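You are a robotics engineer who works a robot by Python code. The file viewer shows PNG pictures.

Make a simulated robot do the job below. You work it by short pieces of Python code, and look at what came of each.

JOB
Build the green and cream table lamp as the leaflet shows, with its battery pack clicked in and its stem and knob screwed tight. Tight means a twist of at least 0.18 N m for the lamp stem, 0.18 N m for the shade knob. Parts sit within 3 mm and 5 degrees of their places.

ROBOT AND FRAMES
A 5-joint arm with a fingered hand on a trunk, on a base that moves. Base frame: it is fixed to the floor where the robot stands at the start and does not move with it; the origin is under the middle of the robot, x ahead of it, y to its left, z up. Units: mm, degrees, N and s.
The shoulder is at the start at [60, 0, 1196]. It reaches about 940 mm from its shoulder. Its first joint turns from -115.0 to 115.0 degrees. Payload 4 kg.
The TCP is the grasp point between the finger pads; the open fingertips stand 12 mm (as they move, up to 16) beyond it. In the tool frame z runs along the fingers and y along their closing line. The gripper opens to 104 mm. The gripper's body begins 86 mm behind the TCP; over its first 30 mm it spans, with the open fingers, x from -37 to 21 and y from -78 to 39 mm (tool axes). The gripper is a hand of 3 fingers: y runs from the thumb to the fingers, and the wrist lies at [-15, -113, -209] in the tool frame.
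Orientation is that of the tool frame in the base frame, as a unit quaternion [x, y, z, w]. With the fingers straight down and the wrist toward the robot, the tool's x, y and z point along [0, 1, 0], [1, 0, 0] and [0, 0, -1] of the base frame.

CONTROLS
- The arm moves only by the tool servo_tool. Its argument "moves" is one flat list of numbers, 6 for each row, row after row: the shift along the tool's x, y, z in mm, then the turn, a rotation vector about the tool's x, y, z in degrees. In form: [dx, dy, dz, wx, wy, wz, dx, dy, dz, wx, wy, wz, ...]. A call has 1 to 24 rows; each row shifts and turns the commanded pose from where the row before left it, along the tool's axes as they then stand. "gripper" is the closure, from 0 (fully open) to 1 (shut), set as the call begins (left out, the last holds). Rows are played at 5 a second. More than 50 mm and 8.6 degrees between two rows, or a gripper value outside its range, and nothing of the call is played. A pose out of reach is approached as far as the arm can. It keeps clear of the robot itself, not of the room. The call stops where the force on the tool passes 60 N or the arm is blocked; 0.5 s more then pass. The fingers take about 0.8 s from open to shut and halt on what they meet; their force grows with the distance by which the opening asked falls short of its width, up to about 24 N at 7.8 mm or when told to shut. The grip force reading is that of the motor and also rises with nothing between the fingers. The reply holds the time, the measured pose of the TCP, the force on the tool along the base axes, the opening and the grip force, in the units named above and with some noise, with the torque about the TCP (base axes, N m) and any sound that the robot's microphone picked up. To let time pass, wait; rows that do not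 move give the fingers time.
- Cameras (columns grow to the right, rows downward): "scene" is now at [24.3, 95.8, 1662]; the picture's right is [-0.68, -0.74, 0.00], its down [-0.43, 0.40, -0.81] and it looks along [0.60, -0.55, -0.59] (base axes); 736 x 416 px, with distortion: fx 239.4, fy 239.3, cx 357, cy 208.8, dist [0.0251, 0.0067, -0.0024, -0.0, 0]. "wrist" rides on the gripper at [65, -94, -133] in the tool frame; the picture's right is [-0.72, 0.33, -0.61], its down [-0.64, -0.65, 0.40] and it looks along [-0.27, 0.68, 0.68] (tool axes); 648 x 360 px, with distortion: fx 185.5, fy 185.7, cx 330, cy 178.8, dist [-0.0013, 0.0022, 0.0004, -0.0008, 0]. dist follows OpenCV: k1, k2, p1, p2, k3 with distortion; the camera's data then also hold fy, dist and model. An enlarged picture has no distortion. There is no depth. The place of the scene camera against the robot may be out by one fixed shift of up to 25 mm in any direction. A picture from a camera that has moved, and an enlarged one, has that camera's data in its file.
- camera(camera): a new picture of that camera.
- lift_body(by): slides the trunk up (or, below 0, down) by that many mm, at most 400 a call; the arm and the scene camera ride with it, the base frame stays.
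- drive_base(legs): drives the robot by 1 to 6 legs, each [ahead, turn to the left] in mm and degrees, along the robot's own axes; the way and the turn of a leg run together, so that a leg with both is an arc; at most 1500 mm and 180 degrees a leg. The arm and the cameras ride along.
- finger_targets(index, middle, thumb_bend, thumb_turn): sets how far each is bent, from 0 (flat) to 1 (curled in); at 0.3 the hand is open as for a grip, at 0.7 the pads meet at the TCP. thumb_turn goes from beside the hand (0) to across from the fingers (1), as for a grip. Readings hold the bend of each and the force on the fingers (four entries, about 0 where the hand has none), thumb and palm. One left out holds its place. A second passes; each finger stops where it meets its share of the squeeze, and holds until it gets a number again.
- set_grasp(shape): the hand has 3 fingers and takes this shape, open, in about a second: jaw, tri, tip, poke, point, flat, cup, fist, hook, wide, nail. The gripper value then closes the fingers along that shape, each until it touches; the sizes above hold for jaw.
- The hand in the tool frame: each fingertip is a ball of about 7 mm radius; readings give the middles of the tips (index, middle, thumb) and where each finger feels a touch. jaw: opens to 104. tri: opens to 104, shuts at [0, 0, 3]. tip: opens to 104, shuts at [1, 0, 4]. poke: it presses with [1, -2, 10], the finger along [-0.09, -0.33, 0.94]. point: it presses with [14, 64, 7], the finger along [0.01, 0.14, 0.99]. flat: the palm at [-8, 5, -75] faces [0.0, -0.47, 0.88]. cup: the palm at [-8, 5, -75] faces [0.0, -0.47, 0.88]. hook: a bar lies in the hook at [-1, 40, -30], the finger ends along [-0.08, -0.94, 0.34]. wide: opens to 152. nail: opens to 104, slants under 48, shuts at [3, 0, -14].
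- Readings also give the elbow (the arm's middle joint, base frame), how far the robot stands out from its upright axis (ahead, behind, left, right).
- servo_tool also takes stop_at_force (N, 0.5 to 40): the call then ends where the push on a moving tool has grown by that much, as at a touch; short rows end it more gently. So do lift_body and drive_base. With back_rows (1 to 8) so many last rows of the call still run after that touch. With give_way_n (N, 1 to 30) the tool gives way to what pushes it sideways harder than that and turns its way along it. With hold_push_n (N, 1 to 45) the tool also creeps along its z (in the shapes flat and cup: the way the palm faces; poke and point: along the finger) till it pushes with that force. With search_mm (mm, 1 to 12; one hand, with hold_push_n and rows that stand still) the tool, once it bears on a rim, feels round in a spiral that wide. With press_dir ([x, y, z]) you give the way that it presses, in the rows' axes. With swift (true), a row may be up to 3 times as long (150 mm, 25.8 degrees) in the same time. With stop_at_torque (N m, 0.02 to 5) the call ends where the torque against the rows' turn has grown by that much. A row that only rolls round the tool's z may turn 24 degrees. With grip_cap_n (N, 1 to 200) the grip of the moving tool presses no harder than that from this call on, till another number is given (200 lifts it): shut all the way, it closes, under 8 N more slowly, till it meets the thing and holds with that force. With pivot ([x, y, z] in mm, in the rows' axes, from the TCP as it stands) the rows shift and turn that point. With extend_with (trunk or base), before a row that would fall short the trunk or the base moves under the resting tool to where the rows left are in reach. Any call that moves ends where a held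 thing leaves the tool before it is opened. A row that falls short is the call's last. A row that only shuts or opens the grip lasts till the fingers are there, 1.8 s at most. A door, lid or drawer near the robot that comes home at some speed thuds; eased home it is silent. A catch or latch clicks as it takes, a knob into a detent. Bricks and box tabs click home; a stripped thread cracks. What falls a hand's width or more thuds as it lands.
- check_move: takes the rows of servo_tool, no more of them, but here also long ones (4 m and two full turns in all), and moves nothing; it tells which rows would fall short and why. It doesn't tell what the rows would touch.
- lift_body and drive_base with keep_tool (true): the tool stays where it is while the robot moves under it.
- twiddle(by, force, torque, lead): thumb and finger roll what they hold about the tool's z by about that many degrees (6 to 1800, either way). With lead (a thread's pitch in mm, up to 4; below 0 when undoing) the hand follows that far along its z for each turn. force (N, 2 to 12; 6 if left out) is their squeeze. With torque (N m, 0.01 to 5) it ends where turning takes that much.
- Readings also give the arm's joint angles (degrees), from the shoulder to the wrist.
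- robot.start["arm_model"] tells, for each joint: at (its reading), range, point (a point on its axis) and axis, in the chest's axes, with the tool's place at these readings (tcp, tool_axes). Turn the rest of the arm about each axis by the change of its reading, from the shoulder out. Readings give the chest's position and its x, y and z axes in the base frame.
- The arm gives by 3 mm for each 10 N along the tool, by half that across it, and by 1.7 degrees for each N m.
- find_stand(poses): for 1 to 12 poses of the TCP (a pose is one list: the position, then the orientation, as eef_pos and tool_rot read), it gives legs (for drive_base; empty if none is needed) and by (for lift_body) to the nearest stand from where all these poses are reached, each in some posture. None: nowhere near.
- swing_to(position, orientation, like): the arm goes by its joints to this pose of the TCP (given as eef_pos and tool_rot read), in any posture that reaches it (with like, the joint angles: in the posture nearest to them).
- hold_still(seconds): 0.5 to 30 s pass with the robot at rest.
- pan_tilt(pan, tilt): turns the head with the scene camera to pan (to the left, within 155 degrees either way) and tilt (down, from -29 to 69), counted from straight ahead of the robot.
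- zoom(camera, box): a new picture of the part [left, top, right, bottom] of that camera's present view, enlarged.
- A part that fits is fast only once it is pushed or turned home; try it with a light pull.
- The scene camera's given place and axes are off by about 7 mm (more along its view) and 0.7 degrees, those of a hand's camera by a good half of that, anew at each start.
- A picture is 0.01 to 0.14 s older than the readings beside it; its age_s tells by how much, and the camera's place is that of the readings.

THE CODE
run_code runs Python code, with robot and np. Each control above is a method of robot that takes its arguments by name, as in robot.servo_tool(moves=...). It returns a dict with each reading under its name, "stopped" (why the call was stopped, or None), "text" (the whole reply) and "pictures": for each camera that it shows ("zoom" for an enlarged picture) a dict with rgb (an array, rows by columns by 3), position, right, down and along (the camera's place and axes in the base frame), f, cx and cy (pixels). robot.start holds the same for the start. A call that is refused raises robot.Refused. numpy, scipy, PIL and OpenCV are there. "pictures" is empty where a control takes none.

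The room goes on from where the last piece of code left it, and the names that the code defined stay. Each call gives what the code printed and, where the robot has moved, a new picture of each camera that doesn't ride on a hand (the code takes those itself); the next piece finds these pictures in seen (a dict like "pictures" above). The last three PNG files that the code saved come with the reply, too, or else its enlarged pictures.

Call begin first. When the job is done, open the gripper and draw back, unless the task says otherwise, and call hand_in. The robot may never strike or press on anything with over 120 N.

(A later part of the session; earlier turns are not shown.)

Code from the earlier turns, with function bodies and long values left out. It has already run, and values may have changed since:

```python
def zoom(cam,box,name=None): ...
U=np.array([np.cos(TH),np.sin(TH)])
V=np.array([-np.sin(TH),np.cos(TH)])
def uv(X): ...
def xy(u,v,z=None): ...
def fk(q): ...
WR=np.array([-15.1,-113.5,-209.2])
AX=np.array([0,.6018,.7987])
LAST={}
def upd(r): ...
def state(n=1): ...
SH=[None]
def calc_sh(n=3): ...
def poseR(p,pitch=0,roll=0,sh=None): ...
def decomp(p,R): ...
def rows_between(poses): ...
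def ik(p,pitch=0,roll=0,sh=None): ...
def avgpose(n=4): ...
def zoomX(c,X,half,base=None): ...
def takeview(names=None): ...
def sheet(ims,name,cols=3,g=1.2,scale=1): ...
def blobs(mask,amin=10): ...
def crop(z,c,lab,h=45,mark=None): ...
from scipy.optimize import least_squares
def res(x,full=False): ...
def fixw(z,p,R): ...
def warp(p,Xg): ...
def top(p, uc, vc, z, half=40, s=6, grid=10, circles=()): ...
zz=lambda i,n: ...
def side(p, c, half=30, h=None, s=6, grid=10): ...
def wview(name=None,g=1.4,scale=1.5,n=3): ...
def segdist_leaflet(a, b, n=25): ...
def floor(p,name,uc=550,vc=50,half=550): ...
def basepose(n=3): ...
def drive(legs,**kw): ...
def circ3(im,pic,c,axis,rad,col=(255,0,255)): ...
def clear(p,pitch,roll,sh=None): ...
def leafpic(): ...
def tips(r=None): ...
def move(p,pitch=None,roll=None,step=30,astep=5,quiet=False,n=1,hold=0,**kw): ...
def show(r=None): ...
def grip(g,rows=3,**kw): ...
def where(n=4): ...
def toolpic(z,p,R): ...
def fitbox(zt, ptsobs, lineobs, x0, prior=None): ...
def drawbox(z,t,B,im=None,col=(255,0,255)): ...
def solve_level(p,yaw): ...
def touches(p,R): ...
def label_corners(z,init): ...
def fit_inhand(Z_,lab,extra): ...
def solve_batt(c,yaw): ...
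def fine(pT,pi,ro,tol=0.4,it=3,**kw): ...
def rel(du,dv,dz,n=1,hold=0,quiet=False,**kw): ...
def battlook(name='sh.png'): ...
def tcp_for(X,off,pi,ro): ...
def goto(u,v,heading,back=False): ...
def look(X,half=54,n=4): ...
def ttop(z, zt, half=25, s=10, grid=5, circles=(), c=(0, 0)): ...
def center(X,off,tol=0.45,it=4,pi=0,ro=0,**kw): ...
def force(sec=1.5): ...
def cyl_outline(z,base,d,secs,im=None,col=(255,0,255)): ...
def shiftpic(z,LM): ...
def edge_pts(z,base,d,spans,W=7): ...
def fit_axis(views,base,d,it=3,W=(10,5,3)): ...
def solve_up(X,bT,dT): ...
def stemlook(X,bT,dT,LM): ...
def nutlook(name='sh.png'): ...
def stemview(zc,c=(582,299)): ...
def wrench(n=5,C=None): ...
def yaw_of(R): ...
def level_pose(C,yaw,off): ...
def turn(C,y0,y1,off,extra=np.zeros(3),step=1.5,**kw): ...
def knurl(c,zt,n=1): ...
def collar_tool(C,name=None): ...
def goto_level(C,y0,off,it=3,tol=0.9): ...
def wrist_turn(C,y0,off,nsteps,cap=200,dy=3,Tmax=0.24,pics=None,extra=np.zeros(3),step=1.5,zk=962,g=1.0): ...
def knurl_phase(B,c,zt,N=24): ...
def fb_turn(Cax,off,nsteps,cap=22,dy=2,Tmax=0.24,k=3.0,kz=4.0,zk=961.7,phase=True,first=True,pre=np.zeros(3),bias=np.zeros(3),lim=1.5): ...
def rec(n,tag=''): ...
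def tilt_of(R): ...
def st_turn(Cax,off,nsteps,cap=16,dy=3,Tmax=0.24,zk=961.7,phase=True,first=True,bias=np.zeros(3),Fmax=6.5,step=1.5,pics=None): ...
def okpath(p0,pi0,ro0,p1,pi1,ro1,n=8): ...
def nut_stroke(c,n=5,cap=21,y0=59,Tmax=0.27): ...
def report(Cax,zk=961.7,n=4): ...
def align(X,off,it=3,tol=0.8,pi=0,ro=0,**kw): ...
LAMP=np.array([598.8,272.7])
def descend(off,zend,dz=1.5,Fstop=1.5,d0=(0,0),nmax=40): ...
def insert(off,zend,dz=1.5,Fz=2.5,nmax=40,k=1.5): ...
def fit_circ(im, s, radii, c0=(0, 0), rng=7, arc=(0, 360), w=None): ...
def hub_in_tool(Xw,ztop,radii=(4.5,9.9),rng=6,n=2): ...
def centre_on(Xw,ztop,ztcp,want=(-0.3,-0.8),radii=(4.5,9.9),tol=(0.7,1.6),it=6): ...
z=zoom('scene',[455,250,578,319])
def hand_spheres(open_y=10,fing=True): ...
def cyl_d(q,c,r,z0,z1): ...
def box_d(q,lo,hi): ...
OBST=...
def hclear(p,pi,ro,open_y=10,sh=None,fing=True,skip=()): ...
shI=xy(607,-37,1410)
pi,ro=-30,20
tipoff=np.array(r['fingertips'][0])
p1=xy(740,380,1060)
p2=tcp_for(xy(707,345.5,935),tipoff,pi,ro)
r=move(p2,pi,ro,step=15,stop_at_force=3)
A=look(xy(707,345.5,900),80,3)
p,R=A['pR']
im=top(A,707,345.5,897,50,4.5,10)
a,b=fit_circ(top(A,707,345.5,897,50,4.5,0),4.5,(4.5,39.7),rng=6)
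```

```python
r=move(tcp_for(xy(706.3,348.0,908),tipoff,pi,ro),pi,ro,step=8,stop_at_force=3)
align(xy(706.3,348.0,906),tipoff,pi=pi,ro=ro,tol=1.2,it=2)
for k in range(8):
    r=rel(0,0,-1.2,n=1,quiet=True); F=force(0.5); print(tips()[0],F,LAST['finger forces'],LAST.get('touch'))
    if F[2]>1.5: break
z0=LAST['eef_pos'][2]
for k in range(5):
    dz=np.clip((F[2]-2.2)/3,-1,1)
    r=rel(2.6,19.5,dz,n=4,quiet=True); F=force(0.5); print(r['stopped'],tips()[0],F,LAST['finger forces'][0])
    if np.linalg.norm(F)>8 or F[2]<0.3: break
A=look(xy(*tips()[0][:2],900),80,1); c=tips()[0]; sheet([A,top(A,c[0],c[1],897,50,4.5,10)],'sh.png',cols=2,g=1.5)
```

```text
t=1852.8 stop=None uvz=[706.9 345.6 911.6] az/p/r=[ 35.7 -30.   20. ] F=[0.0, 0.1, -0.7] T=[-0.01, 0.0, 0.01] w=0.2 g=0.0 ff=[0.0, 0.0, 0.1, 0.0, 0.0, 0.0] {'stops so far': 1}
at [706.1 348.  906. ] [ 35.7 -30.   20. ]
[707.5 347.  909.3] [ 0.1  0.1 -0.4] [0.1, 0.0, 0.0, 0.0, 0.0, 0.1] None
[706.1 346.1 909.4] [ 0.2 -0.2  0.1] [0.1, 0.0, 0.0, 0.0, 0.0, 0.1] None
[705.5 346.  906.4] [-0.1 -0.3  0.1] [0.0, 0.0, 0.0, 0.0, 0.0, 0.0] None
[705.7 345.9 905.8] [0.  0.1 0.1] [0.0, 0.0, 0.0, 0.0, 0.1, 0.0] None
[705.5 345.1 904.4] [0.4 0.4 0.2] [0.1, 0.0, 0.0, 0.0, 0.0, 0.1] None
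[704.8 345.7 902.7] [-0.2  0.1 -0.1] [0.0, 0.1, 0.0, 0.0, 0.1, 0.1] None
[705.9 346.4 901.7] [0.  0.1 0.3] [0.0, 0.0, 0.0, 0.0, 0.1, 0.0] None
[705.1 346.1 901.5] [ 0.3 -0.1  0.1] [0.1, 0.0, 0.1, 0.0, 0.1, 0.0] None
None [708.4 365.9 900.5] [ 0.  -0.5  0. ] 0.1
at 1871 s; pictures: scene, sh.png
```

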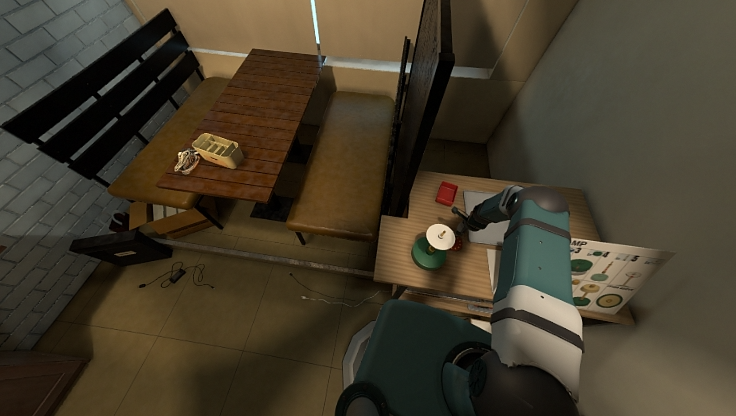

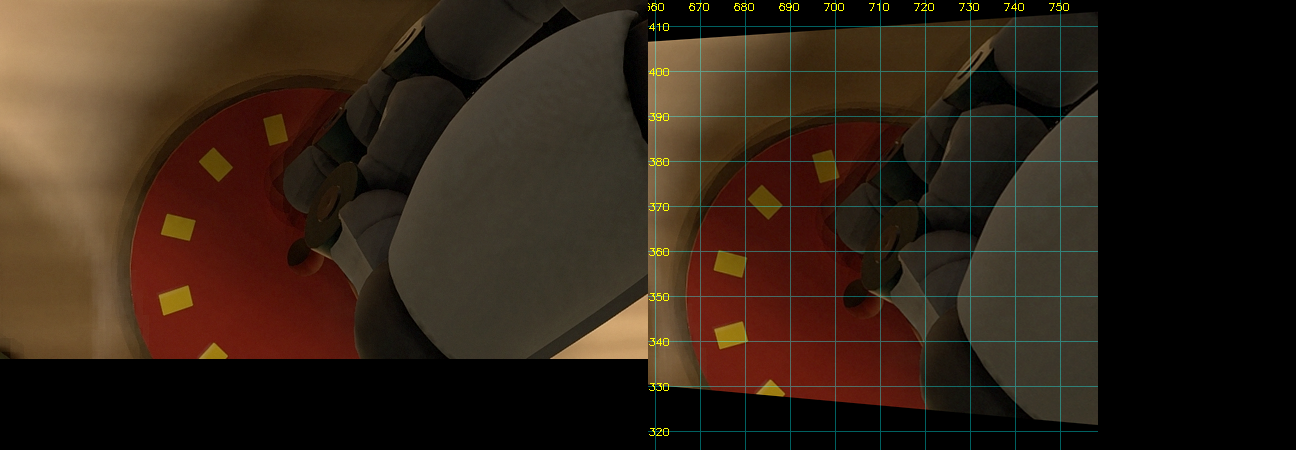

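```python
rel(0,0,2,quiet=True)
tipoff=np.array(LAST['fingertips'][0]); print(tipoff)
align(xy(707,349.3,902.5),tipoff,pi=pi,ro=ro,tol=1.2,it=3)
for k in range(10):
    r=rel(0,0,-1.2,n=1,quiet=True); F=force(0.5); print(tips()[0],F,LAST['finger forces'],LAST.get('touch'))
    if F[2]>1.5: break
if F[2]>1.5:
  for k in range(5):
    dz=np.clip((F[2]-2.2)/3,-1,1)
    r=rel(2.6,19.3,dz,n=4,quiet=True); F=force(0.5); print(r['stopped'],tips()[0],F,LAST['finger forces'][0])
    if np.linalg.norm(F)>8 or F[2]<0.3: break
A=look(xy(*tips()[0][:2],900),80,1); c=tips()[0]; sheet([A,top(A,c[0],c[1],897,50,4.5,10)],'sh.png',cols=2,g=1.5)
```

```text
[1.5 1.2 2.9]
at [707.6 349.3 903.1] [ 35.5 -29.7  20.4]
[706.8 349.  901.7] [-0.1  0.3 -0. ] [0.1, 0.0, 0.0, 0.0, 0.0, 0.0] None
[705.7 348.3 901. ] [-0.4 -0.4  0.7] [0.3, 0.1, 0.0, 0.0, 0.0, 0.0] [[4.9, 4.1, 10.4], None, None]
[704.5 347.9 901. ] [0.2 0.4 1.4] [1.7, 0.0, 0.0, 0.0, 0.0, 0.0] [[5.5, 2.1, 11.0], None, None]
[704.8 346.9 901.3] [-0.3 -0.3  3. ] [2.3, 0.0, 0.0, 0.0, 0.1, 0.0] [[4.9, 3.5, 10.5], None, None]
None [706.8 366.9 900.5] [-0.  -1.1  5. ] 4.8
None [711.2 385.9 900.4] [ 0.1 -0.9  4.1] 4.0
None [714.  407.3 901.4] [ 0.2 -1.3  4.6] 3.6
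None [715.7 425.1 899.2] [-0.3  0.   2.6] 2.7
None [717.5 443.3 902.3] [-0.4  0.3  0.1] 0.0
at 1901 s; pictures: scene, sh.png
```

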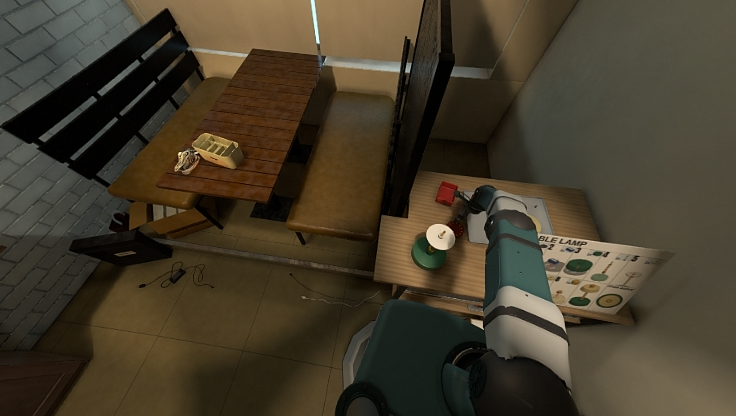

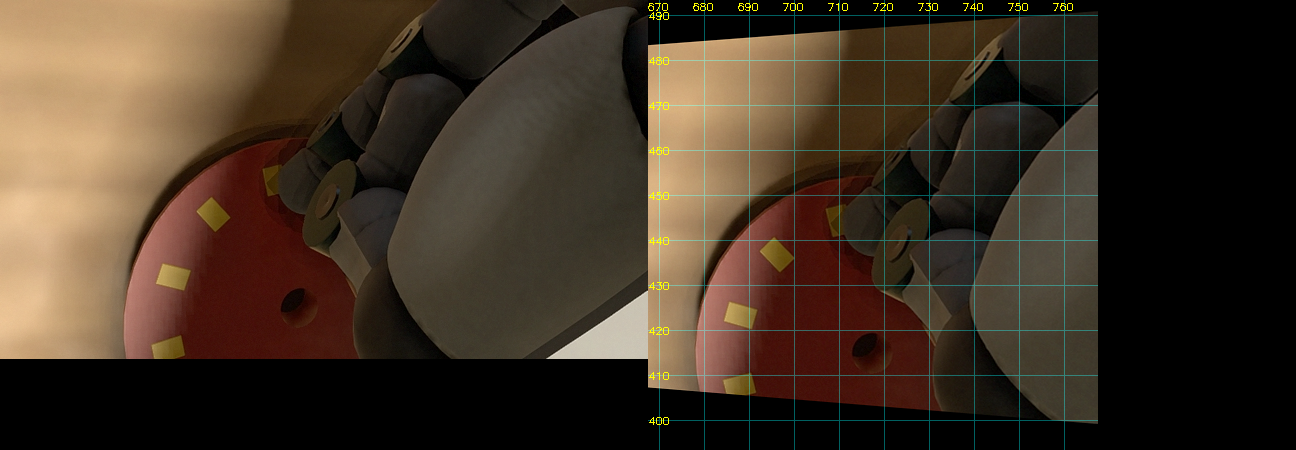

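```python
rel(0,0,3,quiet=True)
align(xy(717.8,415.5,903),tipoff,pi=pi,ro=ro,tol=1.2,it=3)
for k in range(10):
    r=rel(0,0,-1.2,n=1,quiet=True); F=force(0.5); print(tips()[0],F,LAST['finger forces'],LAST.get('touch'))
    if F[2]>2: break
if F[2]>2:
  for k in range(3):
    dz=np.clip((F[2]-3.5)/4,-1,0.5)
    r=rel(0.5,11,dz,n=3,quiet=True); F=force(0.5); print(r['stopped'],tips()[0],F,LAST['finger forces'][0])
    if np.linalg.norm(F)>8 or F[2]<0.3: break
rel(0,0,50,n=5)
A=look(xy(719,445,897),80,3); a,b=fit_circ(top(A,719,445,897,56,4,0),4,(4.5,39.7),rng=12); RD=np.array([719+a,445+b]); print(RD)
sheet([A,top(A,*RD,897,70,3,10,circles=[(*RD,40)])],'sh.png',cols=2,g=1.5)
```

```text
at [718.3 415.  901.9] [ 36.6 -29.9  19.7]
[718.4 415.6 900.6] [-0.1  0.1 -0.3] [0.1, 0.0, 0.1, 0.1, 0.1, 0.1] None
[715.8 413.9 901.6] [0.1 0.1 0.7] [0.0, 0.0, 0.1, 0.0, 0.0, 0.0] None
[718.  413.8 900.5] [0.2 0.2 0. ] [0.0, 0.1, 0.0, 0.0, 0.0, 0.0] None
[717.6 413.8 901.5] [-0.3 -0.2  1.9] [1.6, 0.1, 0.0, 0.0, 0.1, 0.0] [[4.4, 2.0, 10.8], None, None]
[717.7 415.2 900.7] [-0.3 -0.3  5.1] [5.3, 0.0, 0.0, 0.1, 0.0, 0.0] [[4.4, 2.2, 10.0], None, None]
None [718.8 425.4 899.5] [-0.4 -0.8  6.2] 6.7
None [718.7 435.7 900. ] [-0.3 -0.4  2. ] 2.2
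None [715.  447.  899.7] [0.3 0.  0.4] 1.2
t=1925.2 stop=None uvz=[722.  447.3 949.7] az/p/r=[ 37.3 -29.9  19.9] F=[-0.1, -0.1, -0.6] T=[0.01, -0.04, 0.0] w=0.2 g=0.0 ff=[0.1, 0.0, 0.0, 0.0, 0.0, 0.1] {'stops so far': 1}
[717.5 433.8]
at 1927 s; pictures: scene, sh.png
```

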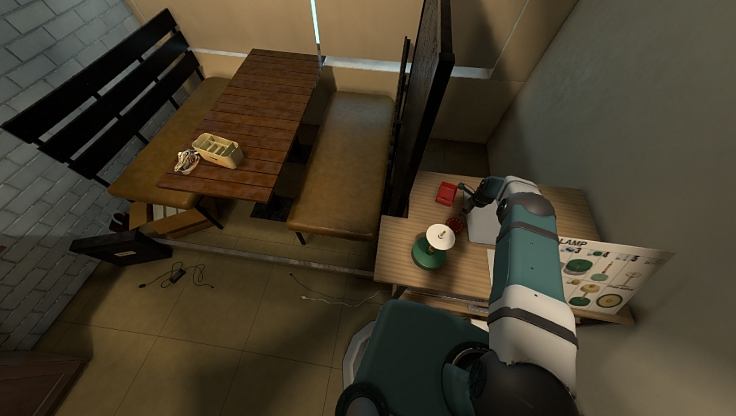

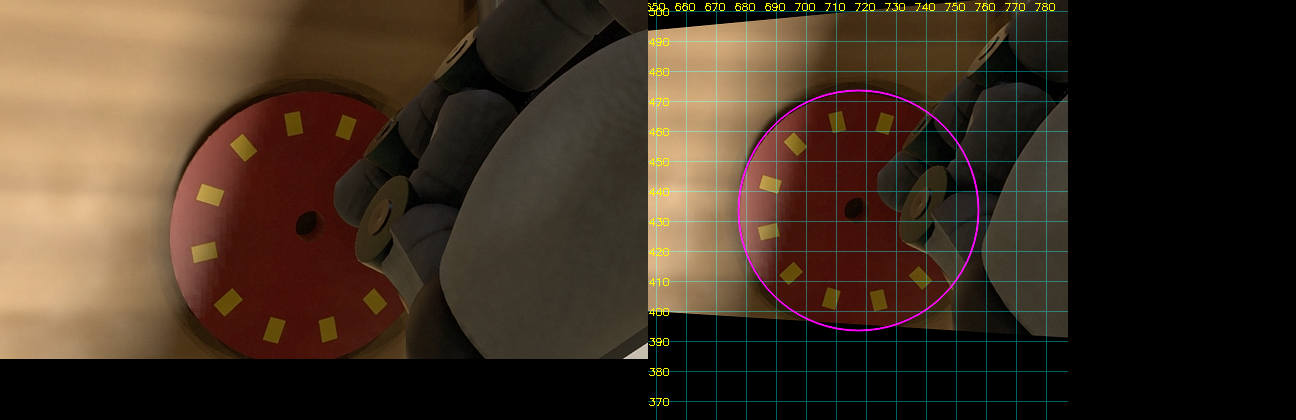

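```python
r=move(xy(740,400,1090),-10,8,step=15,astep=4); assert not r['stopped']
r=upd(robot.set_grasp(shape='jaw')); grip(0.06,2); print(LAST['fingertips'])
drive([[110,0]]); r=upd(robot.lift_body(by=-60)); print(basepose(),uv(SH[0]),uv(np.array(LAST['eef_pos'])))
RD=np.array([717.5,433.5])
for ro_ in (0,6,10): print(ro_,[hclear(xy(*RD,z),0,ro_,55) for z in (895,925,955)])
def lvl_tilt(p,tau):
    def f(x):
        R=poseR(p,*x); up=R.T@[0,0,1.]; return [np.degrees(np.arctan2(up[0],-up[2]))-tau,np.degrees(np.arcsin(up[1]))]
    return least_squares(f,[tau**2/150,tau*1.2]).x
FT=np.array([865,520])
for tau in (-55,-50,-40,0,40,55,62,68,72):
    pi_,ro_=lvl_tilt(xy(*FT,900),tau); print(tau,round(pi_,1),round(ro_,1),round(yaw_of(poseR(xy(*FT,900),pi_,ro_))),hclear(xy(*FT,896 if tau<=0 else 905),pi_,ro_,55),clear(xy(*FT,900),pi_,ro_))
```

```text
t=1929.7 stop=None uvz=[ 740.5  400.9 1089.8] az/p/r=[34.8 -9.7  7.8] F=[0.0, -1.2, 0.0] T=[-0.03, 0.01, 0.0] w=0.2 g=0.1 ff=[0.0, 0.1, 0.0, 0.0, 0.1, 0.0] {'stops so far': 1}
t=1931.2 stop=None uvz=[ 740.6  401.2 1089.6] az/p/r=[34.8 -9.7  8. ] F=[-0.1, -0.2, -0.7] T=[-0.01, 0.0, 0.03] w=96.7 g=0.0 ff=[0.0, 0.0, 0.1, 0.0, 0.1, 0.0] {'mean force': [-0.27, -0.29, -0.02], 'stops so far': 1}
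[[6.1, 56.0, 3.3], [-11.3, 55.7, 3.8], [-0.3, -57.0, 1.4]]
drive None 1.6s [ 591.2  -95.  1467.6] 74.2 sh [ 607.5  -37.2 1467.6] {'stops so far': 1}
(array([ 591.7,  -96.6, 1408.2]), np.float64(74.24081351132078)) [ 608.   -38.9 1408.2] [ 769.6  505.3 1029.3]
0 [{'cover': 58, 'stem': 46, 'white': 15, 'bin': 28, 'shade': 208, 'part': 118, 'knob': 277, 'floor': 75, 'q': [75.0, 106.0, -38.0], 'ok': np.True_}, {'cover': 60, 'stem': 46, 'white': 9, 'bin': 28, 'shade': 208, 'part': 118, 'knob': 280, 'floor': 105, 'q': [70.0, 110.0, -37.0], 'ok': np.True_}, {'cover': 70, 'stem': 46, 'white': 8, 'bin': 37, 'shade': 211, 'part': 118, 'knob': 285, 'floor': 135, 'q': [65.0, 113.0, -35.0], 'ok': np.True_}]
6 [{'cover': 57, 'stem': 52, 'white': 16, 'bin': 29, 'shade': 201, 'part': 115, 'knob': 273, 'floor': 74, 'q': [75.0, 106.0, -38.0], 'ok': np.True_}, {'cover': 58, 'stem': 52, 'white': 14, 'bin': 30, 'shade': 202, 'part': 115, 'knob': 275, 'floor': 104, 'q': [70.0, 110.0, -37.0], 'ok': np.True_}, {'cover': 68, 'stem': 52, 'white': 16, 'bin': 38, 'shade': 205, 'part': 115, 'knob': 280, 'floor': 134, 'q': [65.0, 113.0, -36.0], 'ok': np.True_}]
10 [{'cover': 56, 'stem': 53, 'white': 16, 'bin': 31, 'shade': 196, 'part': 114, 'knob': 270, 'floor': 73, 'q': [75.0, 106.0, -38.0], 'ok': np.True_}, {'cover': 57, 'stem': 53, 'white': 18, 'bin': 31, 'shade': 198, 'part': 114, 'knob': 272, 'floor': 103, 'q': [70.0, 110.0, -37.0], 'ok': np.True_}, {'cover': 67, 'stem': 56, 'white': 20, 'bin': 39, 'shade': 201, 'part': 114, 'knob': 277, 'floor': 133, 'q': [65.0, 114.0, -36.0], 'ok': np.True_}]
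-55 25.7 -67.1 115 {'cover': 91, 'stem': 103, 'white': 72, 'bin': 25, 'shade': 61, 'part': 218, 'knob': 152, 'floor': 10, 'q': [89.0, 84.0, -56.0], 'ok': np.True_} 50.22062183357353
-50 22.1 -63.2 113 {'cover': 91, 'stem': 110, 'white': 80, 'bin': 30, 'shade': 63, 'part': 219, 'knob': 154, 'floor': 24, 'q': [87.0, 85.0, -51.0], 'ok': np.True_} 51.68311002407145
-40 15.3 -54.4 108 {'cover': 96, 'stem': 127, 'white': 99, 'bin': 42, 'shade': 69, 'part': 221, 'knob': 152, 'floor': 50, 'q': [84.0, 84.0, -41.0], 'ok': np.True_} 52.265713010624154
0 0.0 0.0 64 {'cover': 176, 'stem': 178, 'white': 157, 'bin': 96, 'shade': 78, 'part': 221, 'knob': 108, 'floor': 76, 'q': [81.0, 78.0, -16.0], 'ok': np.True_} 50.30293348047945
40 15.3 54.4 21 {'cover': 145, 'stem': 145, 'white': 115, 'bin': 66, 'shade': 27, 'part': 247, 'knob': 92, 'floor': 51, 'q': [85.0, 86.0, -43.0], 'ok': np.True_} 13.266064735523372
55 25.7 67.1 14 {'cover': 105, 'stem': 127, 'white': 94, 'bin': 61, 'shade': 24, 'part': 249, 'knob': 94, 'floor': 28, 'q': [91.0, 84.0, -58.0], 'ok': np.True_} 13.219629199959527
62 31.0 72.3 12 {'cover': 88, 'stem': 120, 'white': 87, 'bin': 60, 'shade': 24, 'part': 250, 'knob': 95, 'floor': 16, 'q': [95.0, 81.0, -64.0], 'ok': np.True_} 16.76523762831492
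68 35.6 76.3 11 {'cover': 76, 'stem': 114, 'white': 80, 'bin': 60, 'shade': 24, 'part': 251, 'knob': 96, 'floor': 5, 'q': [98.0, 78.0, -69.0], 'ok': np.True_} 20.053937244736403
72 38.7 78.9 10 {'cover': 70, 'stem': 111, 'white': 77, 'bin': 60, 'shade': 24, 'part': 252, 'knob': 96, 'floor': -2, 'q': [101.0, 76.0, -72.0], 'ok': np.True_} 22.443339279717875
at 1937 s; pictures: scene
```

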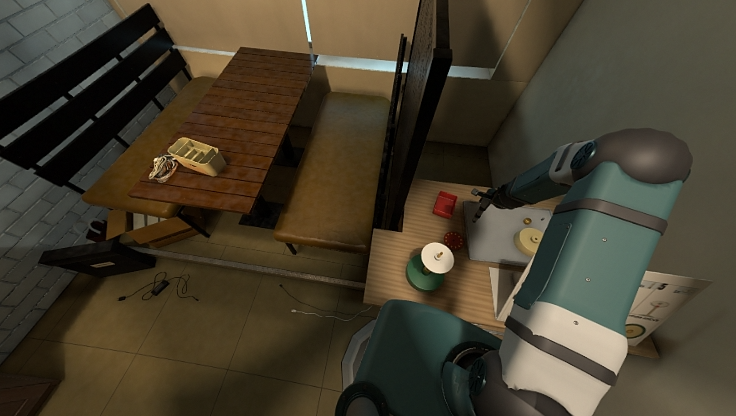

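```python
offr=np.array([-1.8,-0.5,0]); pi,ro=1.0,6
p,R=state(1)
r=move(tcp_for(xy(730,455,975),offr,pi,ro),pi,ro,step=12,astep=4,stop_at_force=3); assert not r['stopped']
r=move(tcp_for(xy(*RD,925),offr,pi,ro),pi,ro,step=10,stop_at_force=3); assert not r['stopped']
A=look(xy(*RD,897),90,3); a,b=fit_circ(top(A,*RD,896,56,4,0),4,(4.5,39.7),rng=5); RD=RD+[a,b]; print(RD)
r=move(tcp_for(xy(*RD,899),offr,pi,ro),pi,ro,step=6,stop_at_force=2.5)
for k in range(8):
    r=rel(0,0,-1.2,n=1,quiet=True); F=force(0.5); print(uv(np.array(LAST['eef_pos'])),F,LAST['finger forces'],LAST.get('touch'))
    if F[2]>0.8: break
A=look(xy(*RD,897),100,2); p,R=A['pR']
sheet([A,ttop(A,(R.T@(xy(*RD,896)-p))[2],70,3,10,circles=[(-1.8,-0.5,40)]),zoomX('scene',xy(690,390,960),70)],'sh.png',cols=3,g=1.5,scale=0.85)
```

```text
t=1941.9 stop=None uvz=[728.3 455.8 974.6] az/p/r=[37.8  0.9  6. ] F=[-0.3, 0.5, 0.7] T=[-0.01, 0.01, -0.03] w=96.6 g=0.0 ff=[0.1, 0.0, 0.1, 0.0, 0.0, 0.0] {'stops so far': 1}
t=1945.1 stop=None uvz=[716.8 435.  924.6] az/p/r=[38.3  1.2  6.1] F=[-0.1, 0.5, 0.2] T=[0.02, -0.01, -0.01] w=96.6 g=0.1 ff=[0.0, 0.0, 0.2, 0.1, 0.1, 0.0] {'stops so far': 1}
[716.8 430.2]
t=1948.7 stop=None uvz=[713.6 431.4 900.4] az/p/r=[38.7  1.2  6.1] F=[-0.4, -0.3, -0.4] T=[0.01, 0.02, -0.04] w=96.6 g=0.2 ff=[0.0, 0.0, 0.1, 0.1, 0.0, 0.1] {'stops so far': 1}
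[715.3 432.3 898.7] [ 0.2 -0.1  0.5] [0.0, 0.0, 0.0, 0.0, 0.1, 0.0] None
[714.5 432.5 898.4] [ 0.3  0.  -0.1] [0.1, 0.0, 0.1, 0.1, 0.1, 0.0] None
[714.  433.9 895.7] [-0.   0.2 -0.3] [0.0, 0.0, 0.1, 0.0, 0.0, 0.1] None
[713.8 432.1 895. ] [-0.   0.1 -0.3] [0.1, 0.0, 0.0, 0.0, 0.0, 0.1] None
[713.7 432.3 894.2] [-0.1 -0.2  0.2] [0.0, 0.0, 0.0, 0.0, 0.1, 0.1] None
[714.2 432.6 893.2] [-0.   0.5 -0.4] [0.0, 0.0, 0.0, 0.1, 0.0, 0.1] None
[714.4 432.8 891.5] [-0.4  0.2  0.3] [0.0, 0.1, 0.0, 0.0, 0.1, 0.1] None
[714.6 432.7 891.1] [-0.5 -0.3  2.5] [0.0, 2.2, 0.0, 0.1, 0.5, 0.1] [None, [-14.8, 57.8, 10.6], [-0.8, -57.1, 10.7]]
at 1962 s; pictures: scene, sh.png
```

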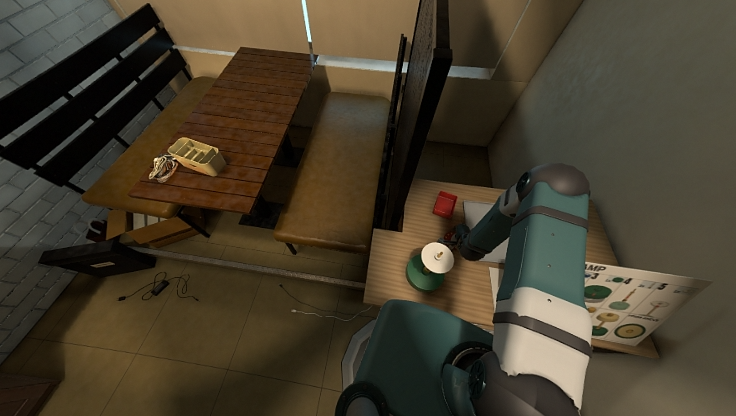

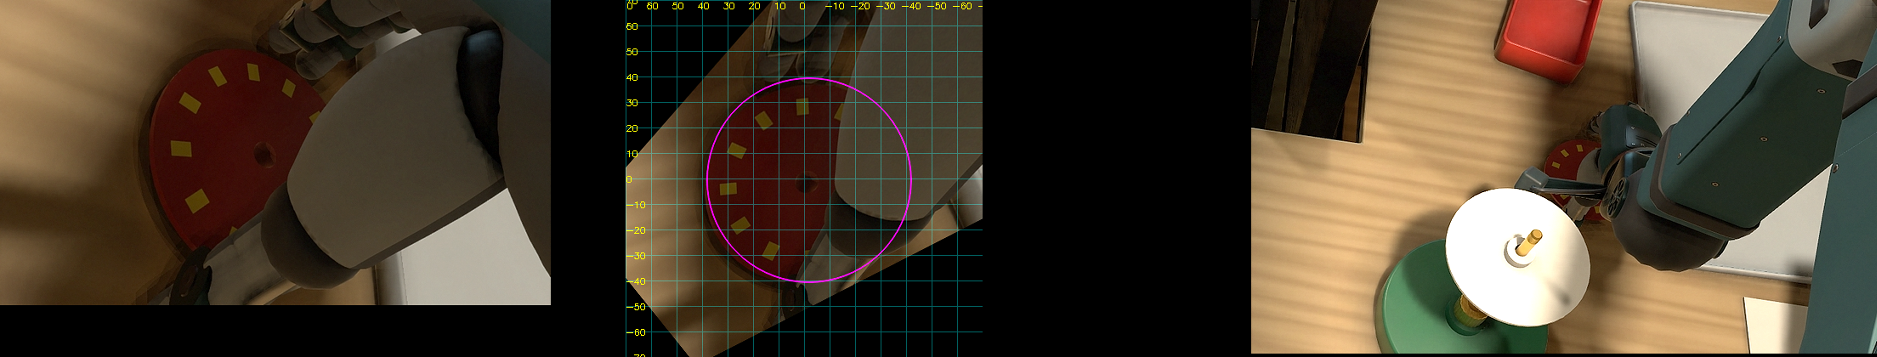

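```python
rel(0,0,2.2,quiet=True); print(force(0.5),LAST['eef_pos'][2])
r=upd(robot.servo_tool(moves=[0.]*6*9,gripper=1.0,grip_cap_n=5)); show(r); print(LAST['fingertips'],force(1))
r=rel(0,0,12,n=4); print(force(1),LAST['fingertips'],LAST.get('touch'))
for k in range(2):
    r=upd(robot.hold_still(seconds=3)); print(r['fingertips'],r['finger forces'],r.get('touch'))
A=look(np.array(LAST['eef_pos']),100,1); p,R=A['pR']
sheet([A,ttop(A,-2,70,3,10,circles=[(-1.8,-0.5,40)])],'sh.png',cols=3,g=1.7)
```

```text
[-0.  -0.5  0.1] 892.6
t=1966.2 stop=None uvz=[715.2 432.4 892.5] az/p/r=[38.5  1.3  5.8] F=[0.2, 0.7, -0.8] T=[0.03, 0.02, 0.0] w=73.5 g=4.8 ff=[2.4, 1.3, 0.0, 0.0, 3.6, 0.0] {'mean force': [0.18, -0.06, 0.14], 'touch': [[3.8, 36.3, 3.7], [-10.4, 37.7, 3.7], [-1.0, -40.7, 1.6]], 'stops so far': 1}
[[5.6, 40.8, 4.0], [-11.2, 43.1, 3.3], [0.0, -46.3, 2.6]] [0.  0.1 0.2]
t=1969.0 stop=None uvz=[715.2 433.2 905.4] az/p/r=[38.5  1.3  6. ] F=[-0.5, 0.3, -0.1] T=[0.0, 0.0, 0.01] w=71.7 g=5.1 ff=[2.4, 1.4, 0.1, 0.0, 3.8, 0.0] {'touch': [[4.7, 35.9, 4.9], [-10.4, 37.5, 3.9], [-1.0, -38.7, 2.4]], 'stops so far': 1}
[ 0.1  0.1 -0.5] [[5.6, 40.8, 4.0], [-11.2, 43.1, 3.3], [0.1, -45.2, 2.5]] [[3.7, 36.3, 4.5], [-9.7, 37.6, 4.8], [-0.7, -40.3, 1.5]]
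[[5.2, 40.7, 4.5], [-11.2, 43.1, 3.3], [0.1, -45.2, 2.5]] [2.8, 1.2, 0.0, 0.0, 4.0, 0.0] [[4.5, 35.3, 3.6], [-10.4, 37.9, 3.7], [-0.8, -39.8, 1.7]]
[[6.2, 41.4, 3.7], [-11.4, 43.4, 3.2], [0.1, -45.2, 2.5]] [2.9, 1.8, 0.0, 0.0, 4.5, 0.0] [[4.5, 35.6, 4.9], [-9.7, 37.1, 2.6], [-1.7, -39.7, 0.4]]
at 1976 s; pictures: scene, sh.png
```

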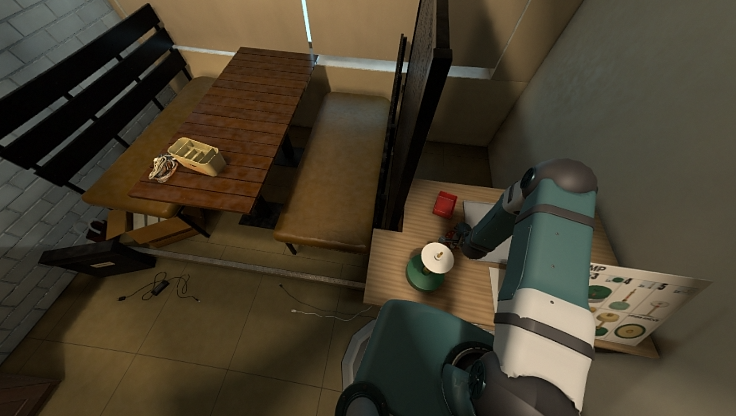

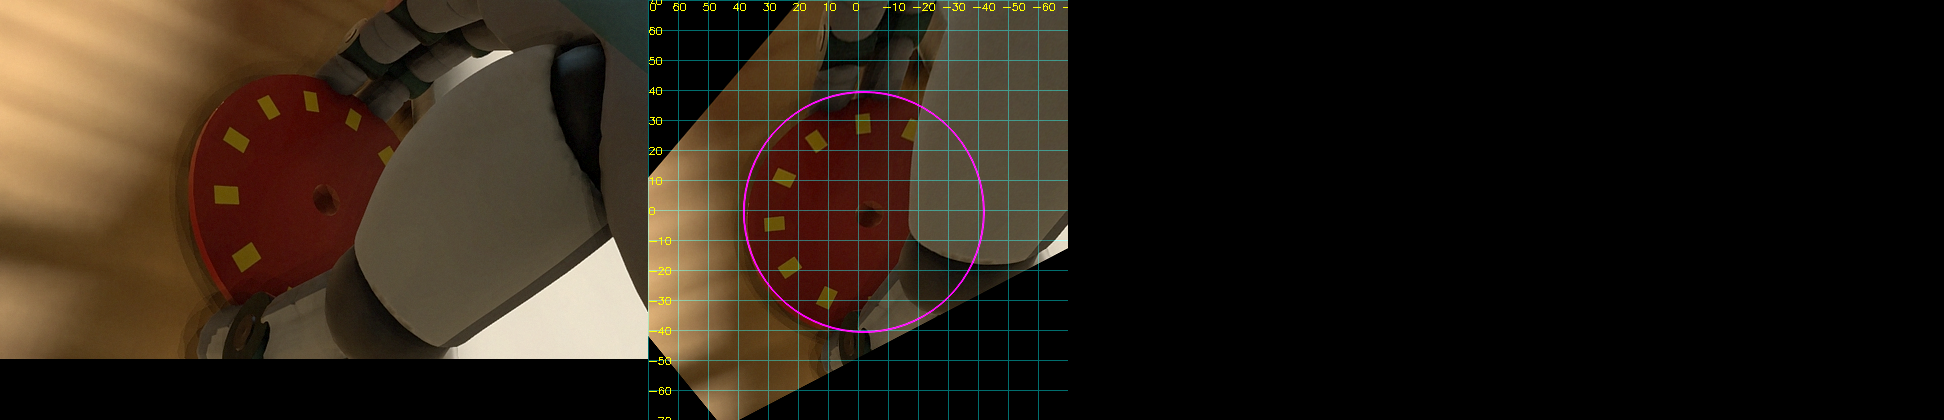

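```python
r=move(xy(722,438,920),pi,ro,step=6,quiet=True); assert not r['stopped']
r=move(xy(868,522,920),pi,3,step=12); assert not r['stopped']
r=move(xy(868,522,901),pi,3,step=5,stop_at_force=2)
for k in range(8):
    r=rel(0,0,-1.2,n=1,quiet=True); F=force(0.5); print(uv(np.array(LAST['eef_pos'])),F,LAST['finger forces'],LAST.get('touch'))
    if F[2]>0.6: break
grip(0.04,3); rel(0,0,45,n=5)
A=look(xy(869,521,897),90,3); a,b=fit_circ(top(A,869,521,898,56,4,0),4,(4.5,39.7),rng=8); RD=np.array([869+a,521+b]); print(RD)
sheet([A,top(A,*RD,898,70,3,10,circles=[(*RD,40)])],'sh.png',cols=2,g=1.5)
```

```text
t=1981.8 stop=None uvz=[869.  520.4 919.5] az/p/r=[26.9  1.1  3.2] F=[-0.2, -0.1, 0.1] T=[0.0, -0.02, 0.0] w=74.7 g=4.8 ff=[2.3, 1.9, 0.0, 0.1, 4.2, 0.0] {'touch': [[3.9, 35.6, 3.3], [-10.3, 37.8, 3.0], [-1.0, -40.6, 2.0]], 'stops so far': 1}
t=1983.5 stop=None uvz=[868.3 522.7 901.3] az/p/r=[27.1  0.9  2.9] F=[0.3, -0.5, 0.0] T=[0.01, 0.0, 0.05] w=72.9 g=4.8 ff=[2.4, 1.8, 0.0, 0.1, 4.1, 0.0] {'touch': [[4.4, 35.8, 3.8], [-10.4, 38.3, 3.7], [-1.7, -39.5, 0.5]], 'stops so far': 1}
[867.5 522.9 899.5] [-0.1 -0.3 -0.5] [2.3, 1.7, 0.0, 0.0, 4.0, 0.0] [[4.7, 35.6, 4.0], [-10.0, 37.7, 3.7], [-0.8, -40.0, 1.7]]
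[867.7 521.4 898.2] [ 0.4 -0.3 -0.1] [2.4, 1.8, 0.0, 0.1, 4.1, 0.0] [[3.9, 35.4, 4.7], [-9.7, 38.8, 3.0], [-1.1, -40.4, 1.2]]
[867.3 523.1 897.3] [-0.3  0.1 -0.1] [2.4, 1.8, 0.0, 0.0, 4.1, 0.1] [[3.9, 36.0, 4.2], [-10.2, 39.1, 2.8], [-0.7, -40.3, 0.8]]
[868.1 523.6 895.7] [-0.2  0.4 -0.6] [2.5, 1.9, 0.0, 0.2, 4.0, 0.0] [[3.8, 36.6, 4.4], [-9.7, 38.3, 3.1], [-1.1, -40.1, 0.3]]
[867.2 523.  896.6] [-0.1 -0.1  1.1] [2.7, 2.2, 0.0, 0.0, 4.7, 0.0] [[3.8, 36.1, 3.4], [-9.7, 38.1, 3.5], [-1.0, -40.1, 2.6]]
t=1992.7 stop=None uvz=[867.2 523.  896.3] az/p/r=[27.2  0.9  3. ] F=[0.4, -1.0, -0.2] T=[0.01, -0.04, 0.03] w=94.1 g=0.0 ff=[0.0, 0.1, 0.0, 0.0, 0.1, 0.0] {'mean force': [0.0, -0.07, 0.52], 'stops so far': 1}
t=1994.6 stop=None uvz=[868.3 523.  941.5] az/p/r=[27.1  0.9  2.9] F=[-0.4, -0.6, 0.0] T=[0.02, 0.01, 0.03] w=94.1 g=0.0 ff=[0.1, 0.0, 0.0, 0.0, 0.0, 0.0] {'stops so far': 1}
[870.5 520.2]
at 1996 s; pictures: scene, sh.png
```

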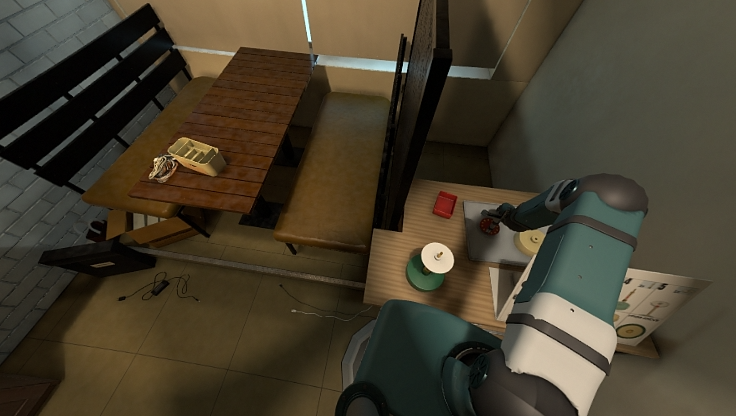

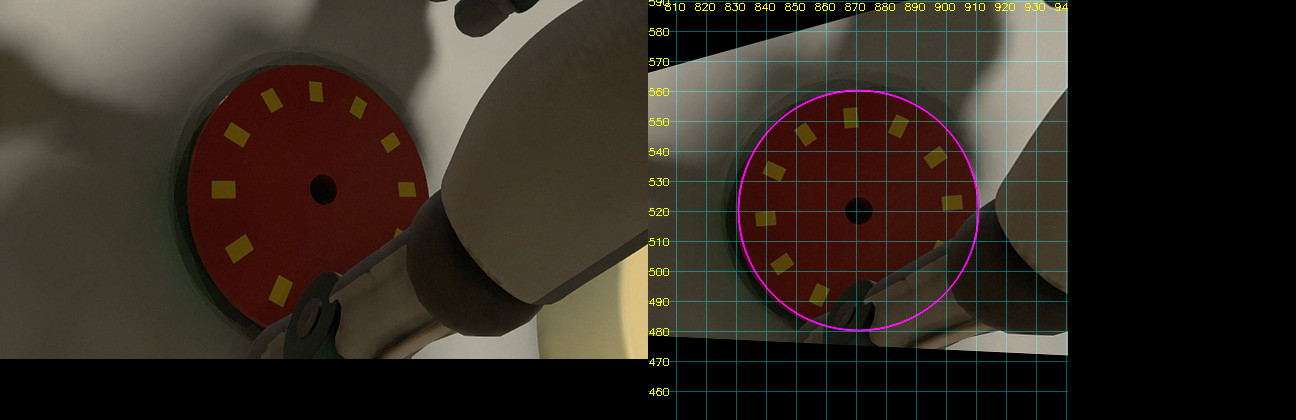

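```python
rel(0,0,15,n=2,quiet=True)
r=upd(robot.set_grasp(shape='tip')); grip(0.22,3); f80=np.array(LAST['fingertips']); print(f80)
grip(0.04,3); print(LAST['fingertips'])
offp=np.array([0.3,-0.5,3.0])
def tilt_pose(Xc,tau,incl=0.0,off=None):
    off=offp if off is None else off; p=np.array(Xc,float)
    for _ in range(3):
        def f(x):
            R=poseR(p,*x); up=R.T@[0,0,1.]; return [np.degrees(np.arctan2(up[0],-up[2]))-tau,np.degrees(np.arcsin(up[1]))-incl]
        pi_,ro_=least_squares(f,[tau**2/150,tau*1.2]).x; p=tcp_for(Xc,off,pi_,ro_)
    return p,pi_,ro_
def tilt_move(X0,t0,X1,t1,step=5,**kw):
    n=int(max(1,np.ceil(abs(t1-t0)/step),np.ceil(np.linalg.norm(X1-X0)/10))); ps=[]
    for i in range(n+1):
        p,pi_,ro_=tilt_pose(X0+(X1-X0)*i/n,t0+(t1-t0)*i/n); ps.append((p,poseR(p,pi_,ro_)))
    rows=rows_between(ps)
    for i in range(0,len(rows),24):
        r=upd(robot.servo_tool(moves=[float(x) for row in rows[i:i+24] for x in row],**kw))
        if r['stopped'] or any('out of reach' in k for k in r): show(r); break
    return r
for s in np.linspace(0,1,7):
    Xc=xy(870.5-25*s,520+25*s,935); tau=-52+120*s; p_,pi_,ro_=tilt_pose(Xc,tau); print(round(tau),hclear(p_,pi_,ro_,50),round(clear(p_,pi_,ro_)))
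p,R=state(2); r=tilt_move(p+R@offp,tilt_of(R),xy(*RD,935),-52,step=4); show(r)
p_,pi_,ro_=tilt_pose(xy(*RD,915),-52); print(hclear(tilt_pose(xy(*RD,891),-52)[0],pi_,ro_,55))
r=move(p_,pi_,ro_,step=6,stop_at_force=3)
A=look(xy(*RD,897),110,3); p,R=A['pR']; print(uv(p+R@offp),tilt_of(R),tips())
sheet([A,top(A,*RD,898,70,3,10,circles=[(*RD,40)]),zoomX('scene',xy(830,480,920),60)],'sh.png',cols=3,g=1.5,scale=0.85)
```

```text
t=2001.4 stop=None uvz=[867.1 524.  956.3] az/p/r=[27.3  0.9  3.1] F=[0.3, -0.4, -0.6] T=[0.01, -0.03, 0.01] w=80.8 g=0.1 ff=[0.0, 0.1, 0.0, 0.0, 0.1, 0.0] {'mean force': [0.12, -0.02, -0.1], 'stops so far': 1}
[[ -0.3  47.3   3.5]
 [ -8.9  -3.8 -46.8]
 [ -0.4 -47.7   2.9]]
t=2002.8 stop=None uvz=[867.1 524.  956.3] az/p/r=[27.3  0.9  3.1] F=[-0.2, 0.0, 0.7] T=[0.0, 0.01, 0.02] w=99.7 g=0.0 ff=[0.1, 0.0, 0.1, 0.0, 0.1, 0.1] {'mean force': [0.1, 0.05, 0.13], 'stops so far': 1}
[[0.0, 57.1, 3.3], [-8.9, -3.8, -46.8], [-0.4, -58.2, 2.3]]
-52 {'cover': 99, 'stem': 117, 'white': 86, 'bin': 56, 'shade': 61, 'part': 221, 'knob': 153, 'floor': 60, 'q': [81.0, 91.0, -53.0], 'ok': np.True_} 53
-32 {'cover': 130, 'stem': 154, 'white': 130, 'bin': 79, 'shade': 75, 'part': 223, 'knob': 149, 'floor': 106, 'q': [76.0, 89.0, -32.0], 'ok': np.True_} 60
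-12 {'cover': 177, 'stem': 187, 'white': 153, 'bin': 106, 'shade': 97, 'part': 213, 'knob': 133, 'floor': 117, 'q': [75.0, 83.0, -17.0], 'ok': np.True_} 74
8 {'cover': 219, 'stem': 192, 'white': 172, 'bin': 84, 'shade': 84, 'part': 222, 'knob': 116, 'floor': 115, 'q': [75.0, 83.0, -16.0], 'ok': np.True_} 64
28 {'cover': 200, 'stem': 168, 'white': 142, 'bin': 62, 'shade': 61, 'part': 234, 'knob': 108, 'floor': 98, 'q': [77.0, 88.0, -30.0], 'ok': np.True_} 36
48 {'cover': 143, 'stem': 135, 'white': 105, 'bin': 50, 'shade': 50, 'part': 237, 'knob': 110, 'floor': 71, 'q': [83.0, 89.0, -50.0], 'ok': np.True_} 26
68 {'cover': 85, 'stem': 110, 'white': 77, 'bin': 43, 'shade': 49, 'part': 236, 'knob': 112, 'floor': 36, 'q': [93.0, 82.0, -68.0], 'ok': np.True_} 29
t=2007.1 stop=None uvz=[868.1 518.1 935.3] az/p/r=[ 30.9  24.5 -64.9] F=[-1.2, -0.2, -0.4] T=[-0.03, 0.0, 0.0] w=99.7 g=0.0 ff=[0.1, 0.0, 0.0, 0.0, 0.1, 0.0] {'stops so far': 1}
{'cover': 93, 'stem': 109, 'white': 78, 'bin': 28, 'shade': 59, 'part': 221, 'knob': 151, 'floor': 16, 'q': [88.0, 84.0, -53.0], 'ok': np.True_}
t=2008.9 stop=None uvz=[868.3 519.8 918.4] az/p/r=[ 30.9  23.5 -64.9] F=[0.0, 0.0, 0.0] T=[0.0, 0.0, -0.01] w=99.7 g=0.0 ff=[0.0, 0.0, 0.0, 0.0, 0.0, 0.0] {'stops so far': 1}
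[870.6 520.1 915.9] -52.1 [[847.9 573.  915.9]
 [841.1 503.7 953.8]
 [893.7 467.2 917. ]]
at 2010 s; pictures: scene, sh.png
```

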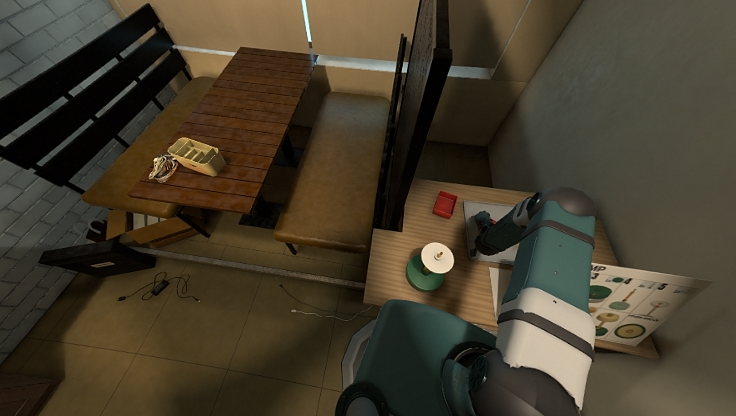

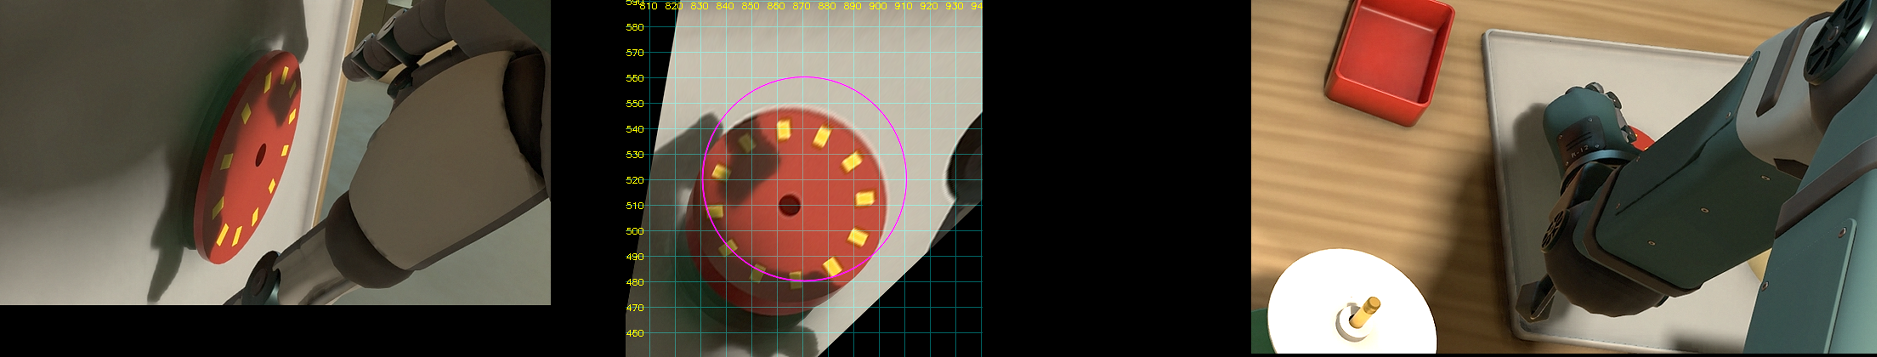

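```python
p_,pi_,ro_=tilt_pose(xy(*RD,897),-52); r=move(p_,pi_,ro_,step=5,stop_at_force=2.5)
for k in range(10):
    r=rel(0,0,-1.2,n=1,quiet=True); F=force(0.5); print(tips()[[0,2]].tolist(),F,LAST['finger forces'],LAST.get('touch'))
    if F[2]>0.8: break
p,R=state(3); zt=(p+R@offp)[2]; print('touch at',zt)
A=look(xy(*RD,895),110,1)
rel(0,0,4.5,n=2,quiet=True); p,R=state(3); print(uv(p+R@offp),force(0.5))
B=look(xy(*RD,895),110,1)
sheet([A,B],'sh.png',cols=2,g=1.5,scale=1.3)
```

```text
t=2012.2 stop=None uvz=[868.2 520.9 898.2] az/p/r=[ 31.   23.3 -64.7] F=[-0.2, 0.3, 0.2] T=[0.01, -0.01, -0.02] w=99.7 g=0.0 ff=[0.0, 0.0, 0.0, 0.0, 0.1, 0.1] {'stops so far': 1}
[[847.5780632903911, 574.9898791312133, 896.6348816956885], [893.091759565697, 469.05657689876114, 898.0092650072504]] [-0.1 -0.3 -0.1] [0.0, 0.0, 0.0, 0.0, 0.1, 0.1] None
[[848.6129927933024, 573.5337814270181, 894.8441527436748], [894.1971776979457, 467.62819212581064, 896.0009765605457]] [ 0.1 -0.1  0.4] [0.0, 0.0, 0.0, 0.0, 0.0, 0.1] None
[[847.5716074034218, 573.9898999706688, 893.1348816956885], [893.0853036787278, 468.05659773821645, 894.5092650072504]] [ 0.2 -0.2 -0.2] [0.0, 0.1, 0.1, 0.0, 0.0, 0.0] None
[[847.2356171387576, 574.612082051776, 893.7348816956885], [892.7493134140636, 468.67877981932367, 895.1092650072504]] [-0.1 -0.1 -0.3] [0.0, 0.1, 0.0, 0.0, 0.0, 0.0] None
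[[847.777012948366, 574.1591914516099, 890.1441527436748], [893.3611978530091, 468.2536021504025, 891.3009765605457]] [ 0.1 -0.2 -0.4] [0.1, 0.0, 0.0, 0.1, 0.0, 0.0] None
[[847.6933993188196, 573.5997195926624, 890.0441527436749], [893.2775842234628, 467.694130291455, 891.2009765605458]] [-0.3  0.1  1. ] [0.5, 0.0, 0.1, 0.0, 0.6, 0.0] [[5.3, 58.1, 7.5], None, [5.0, -58.0, 6.6]]
touch at 890.1076757078687
[870.4 521.3 894.6] [0.1 0.1 0.4]
at 2028 s; pictures: scene, sh.png
```

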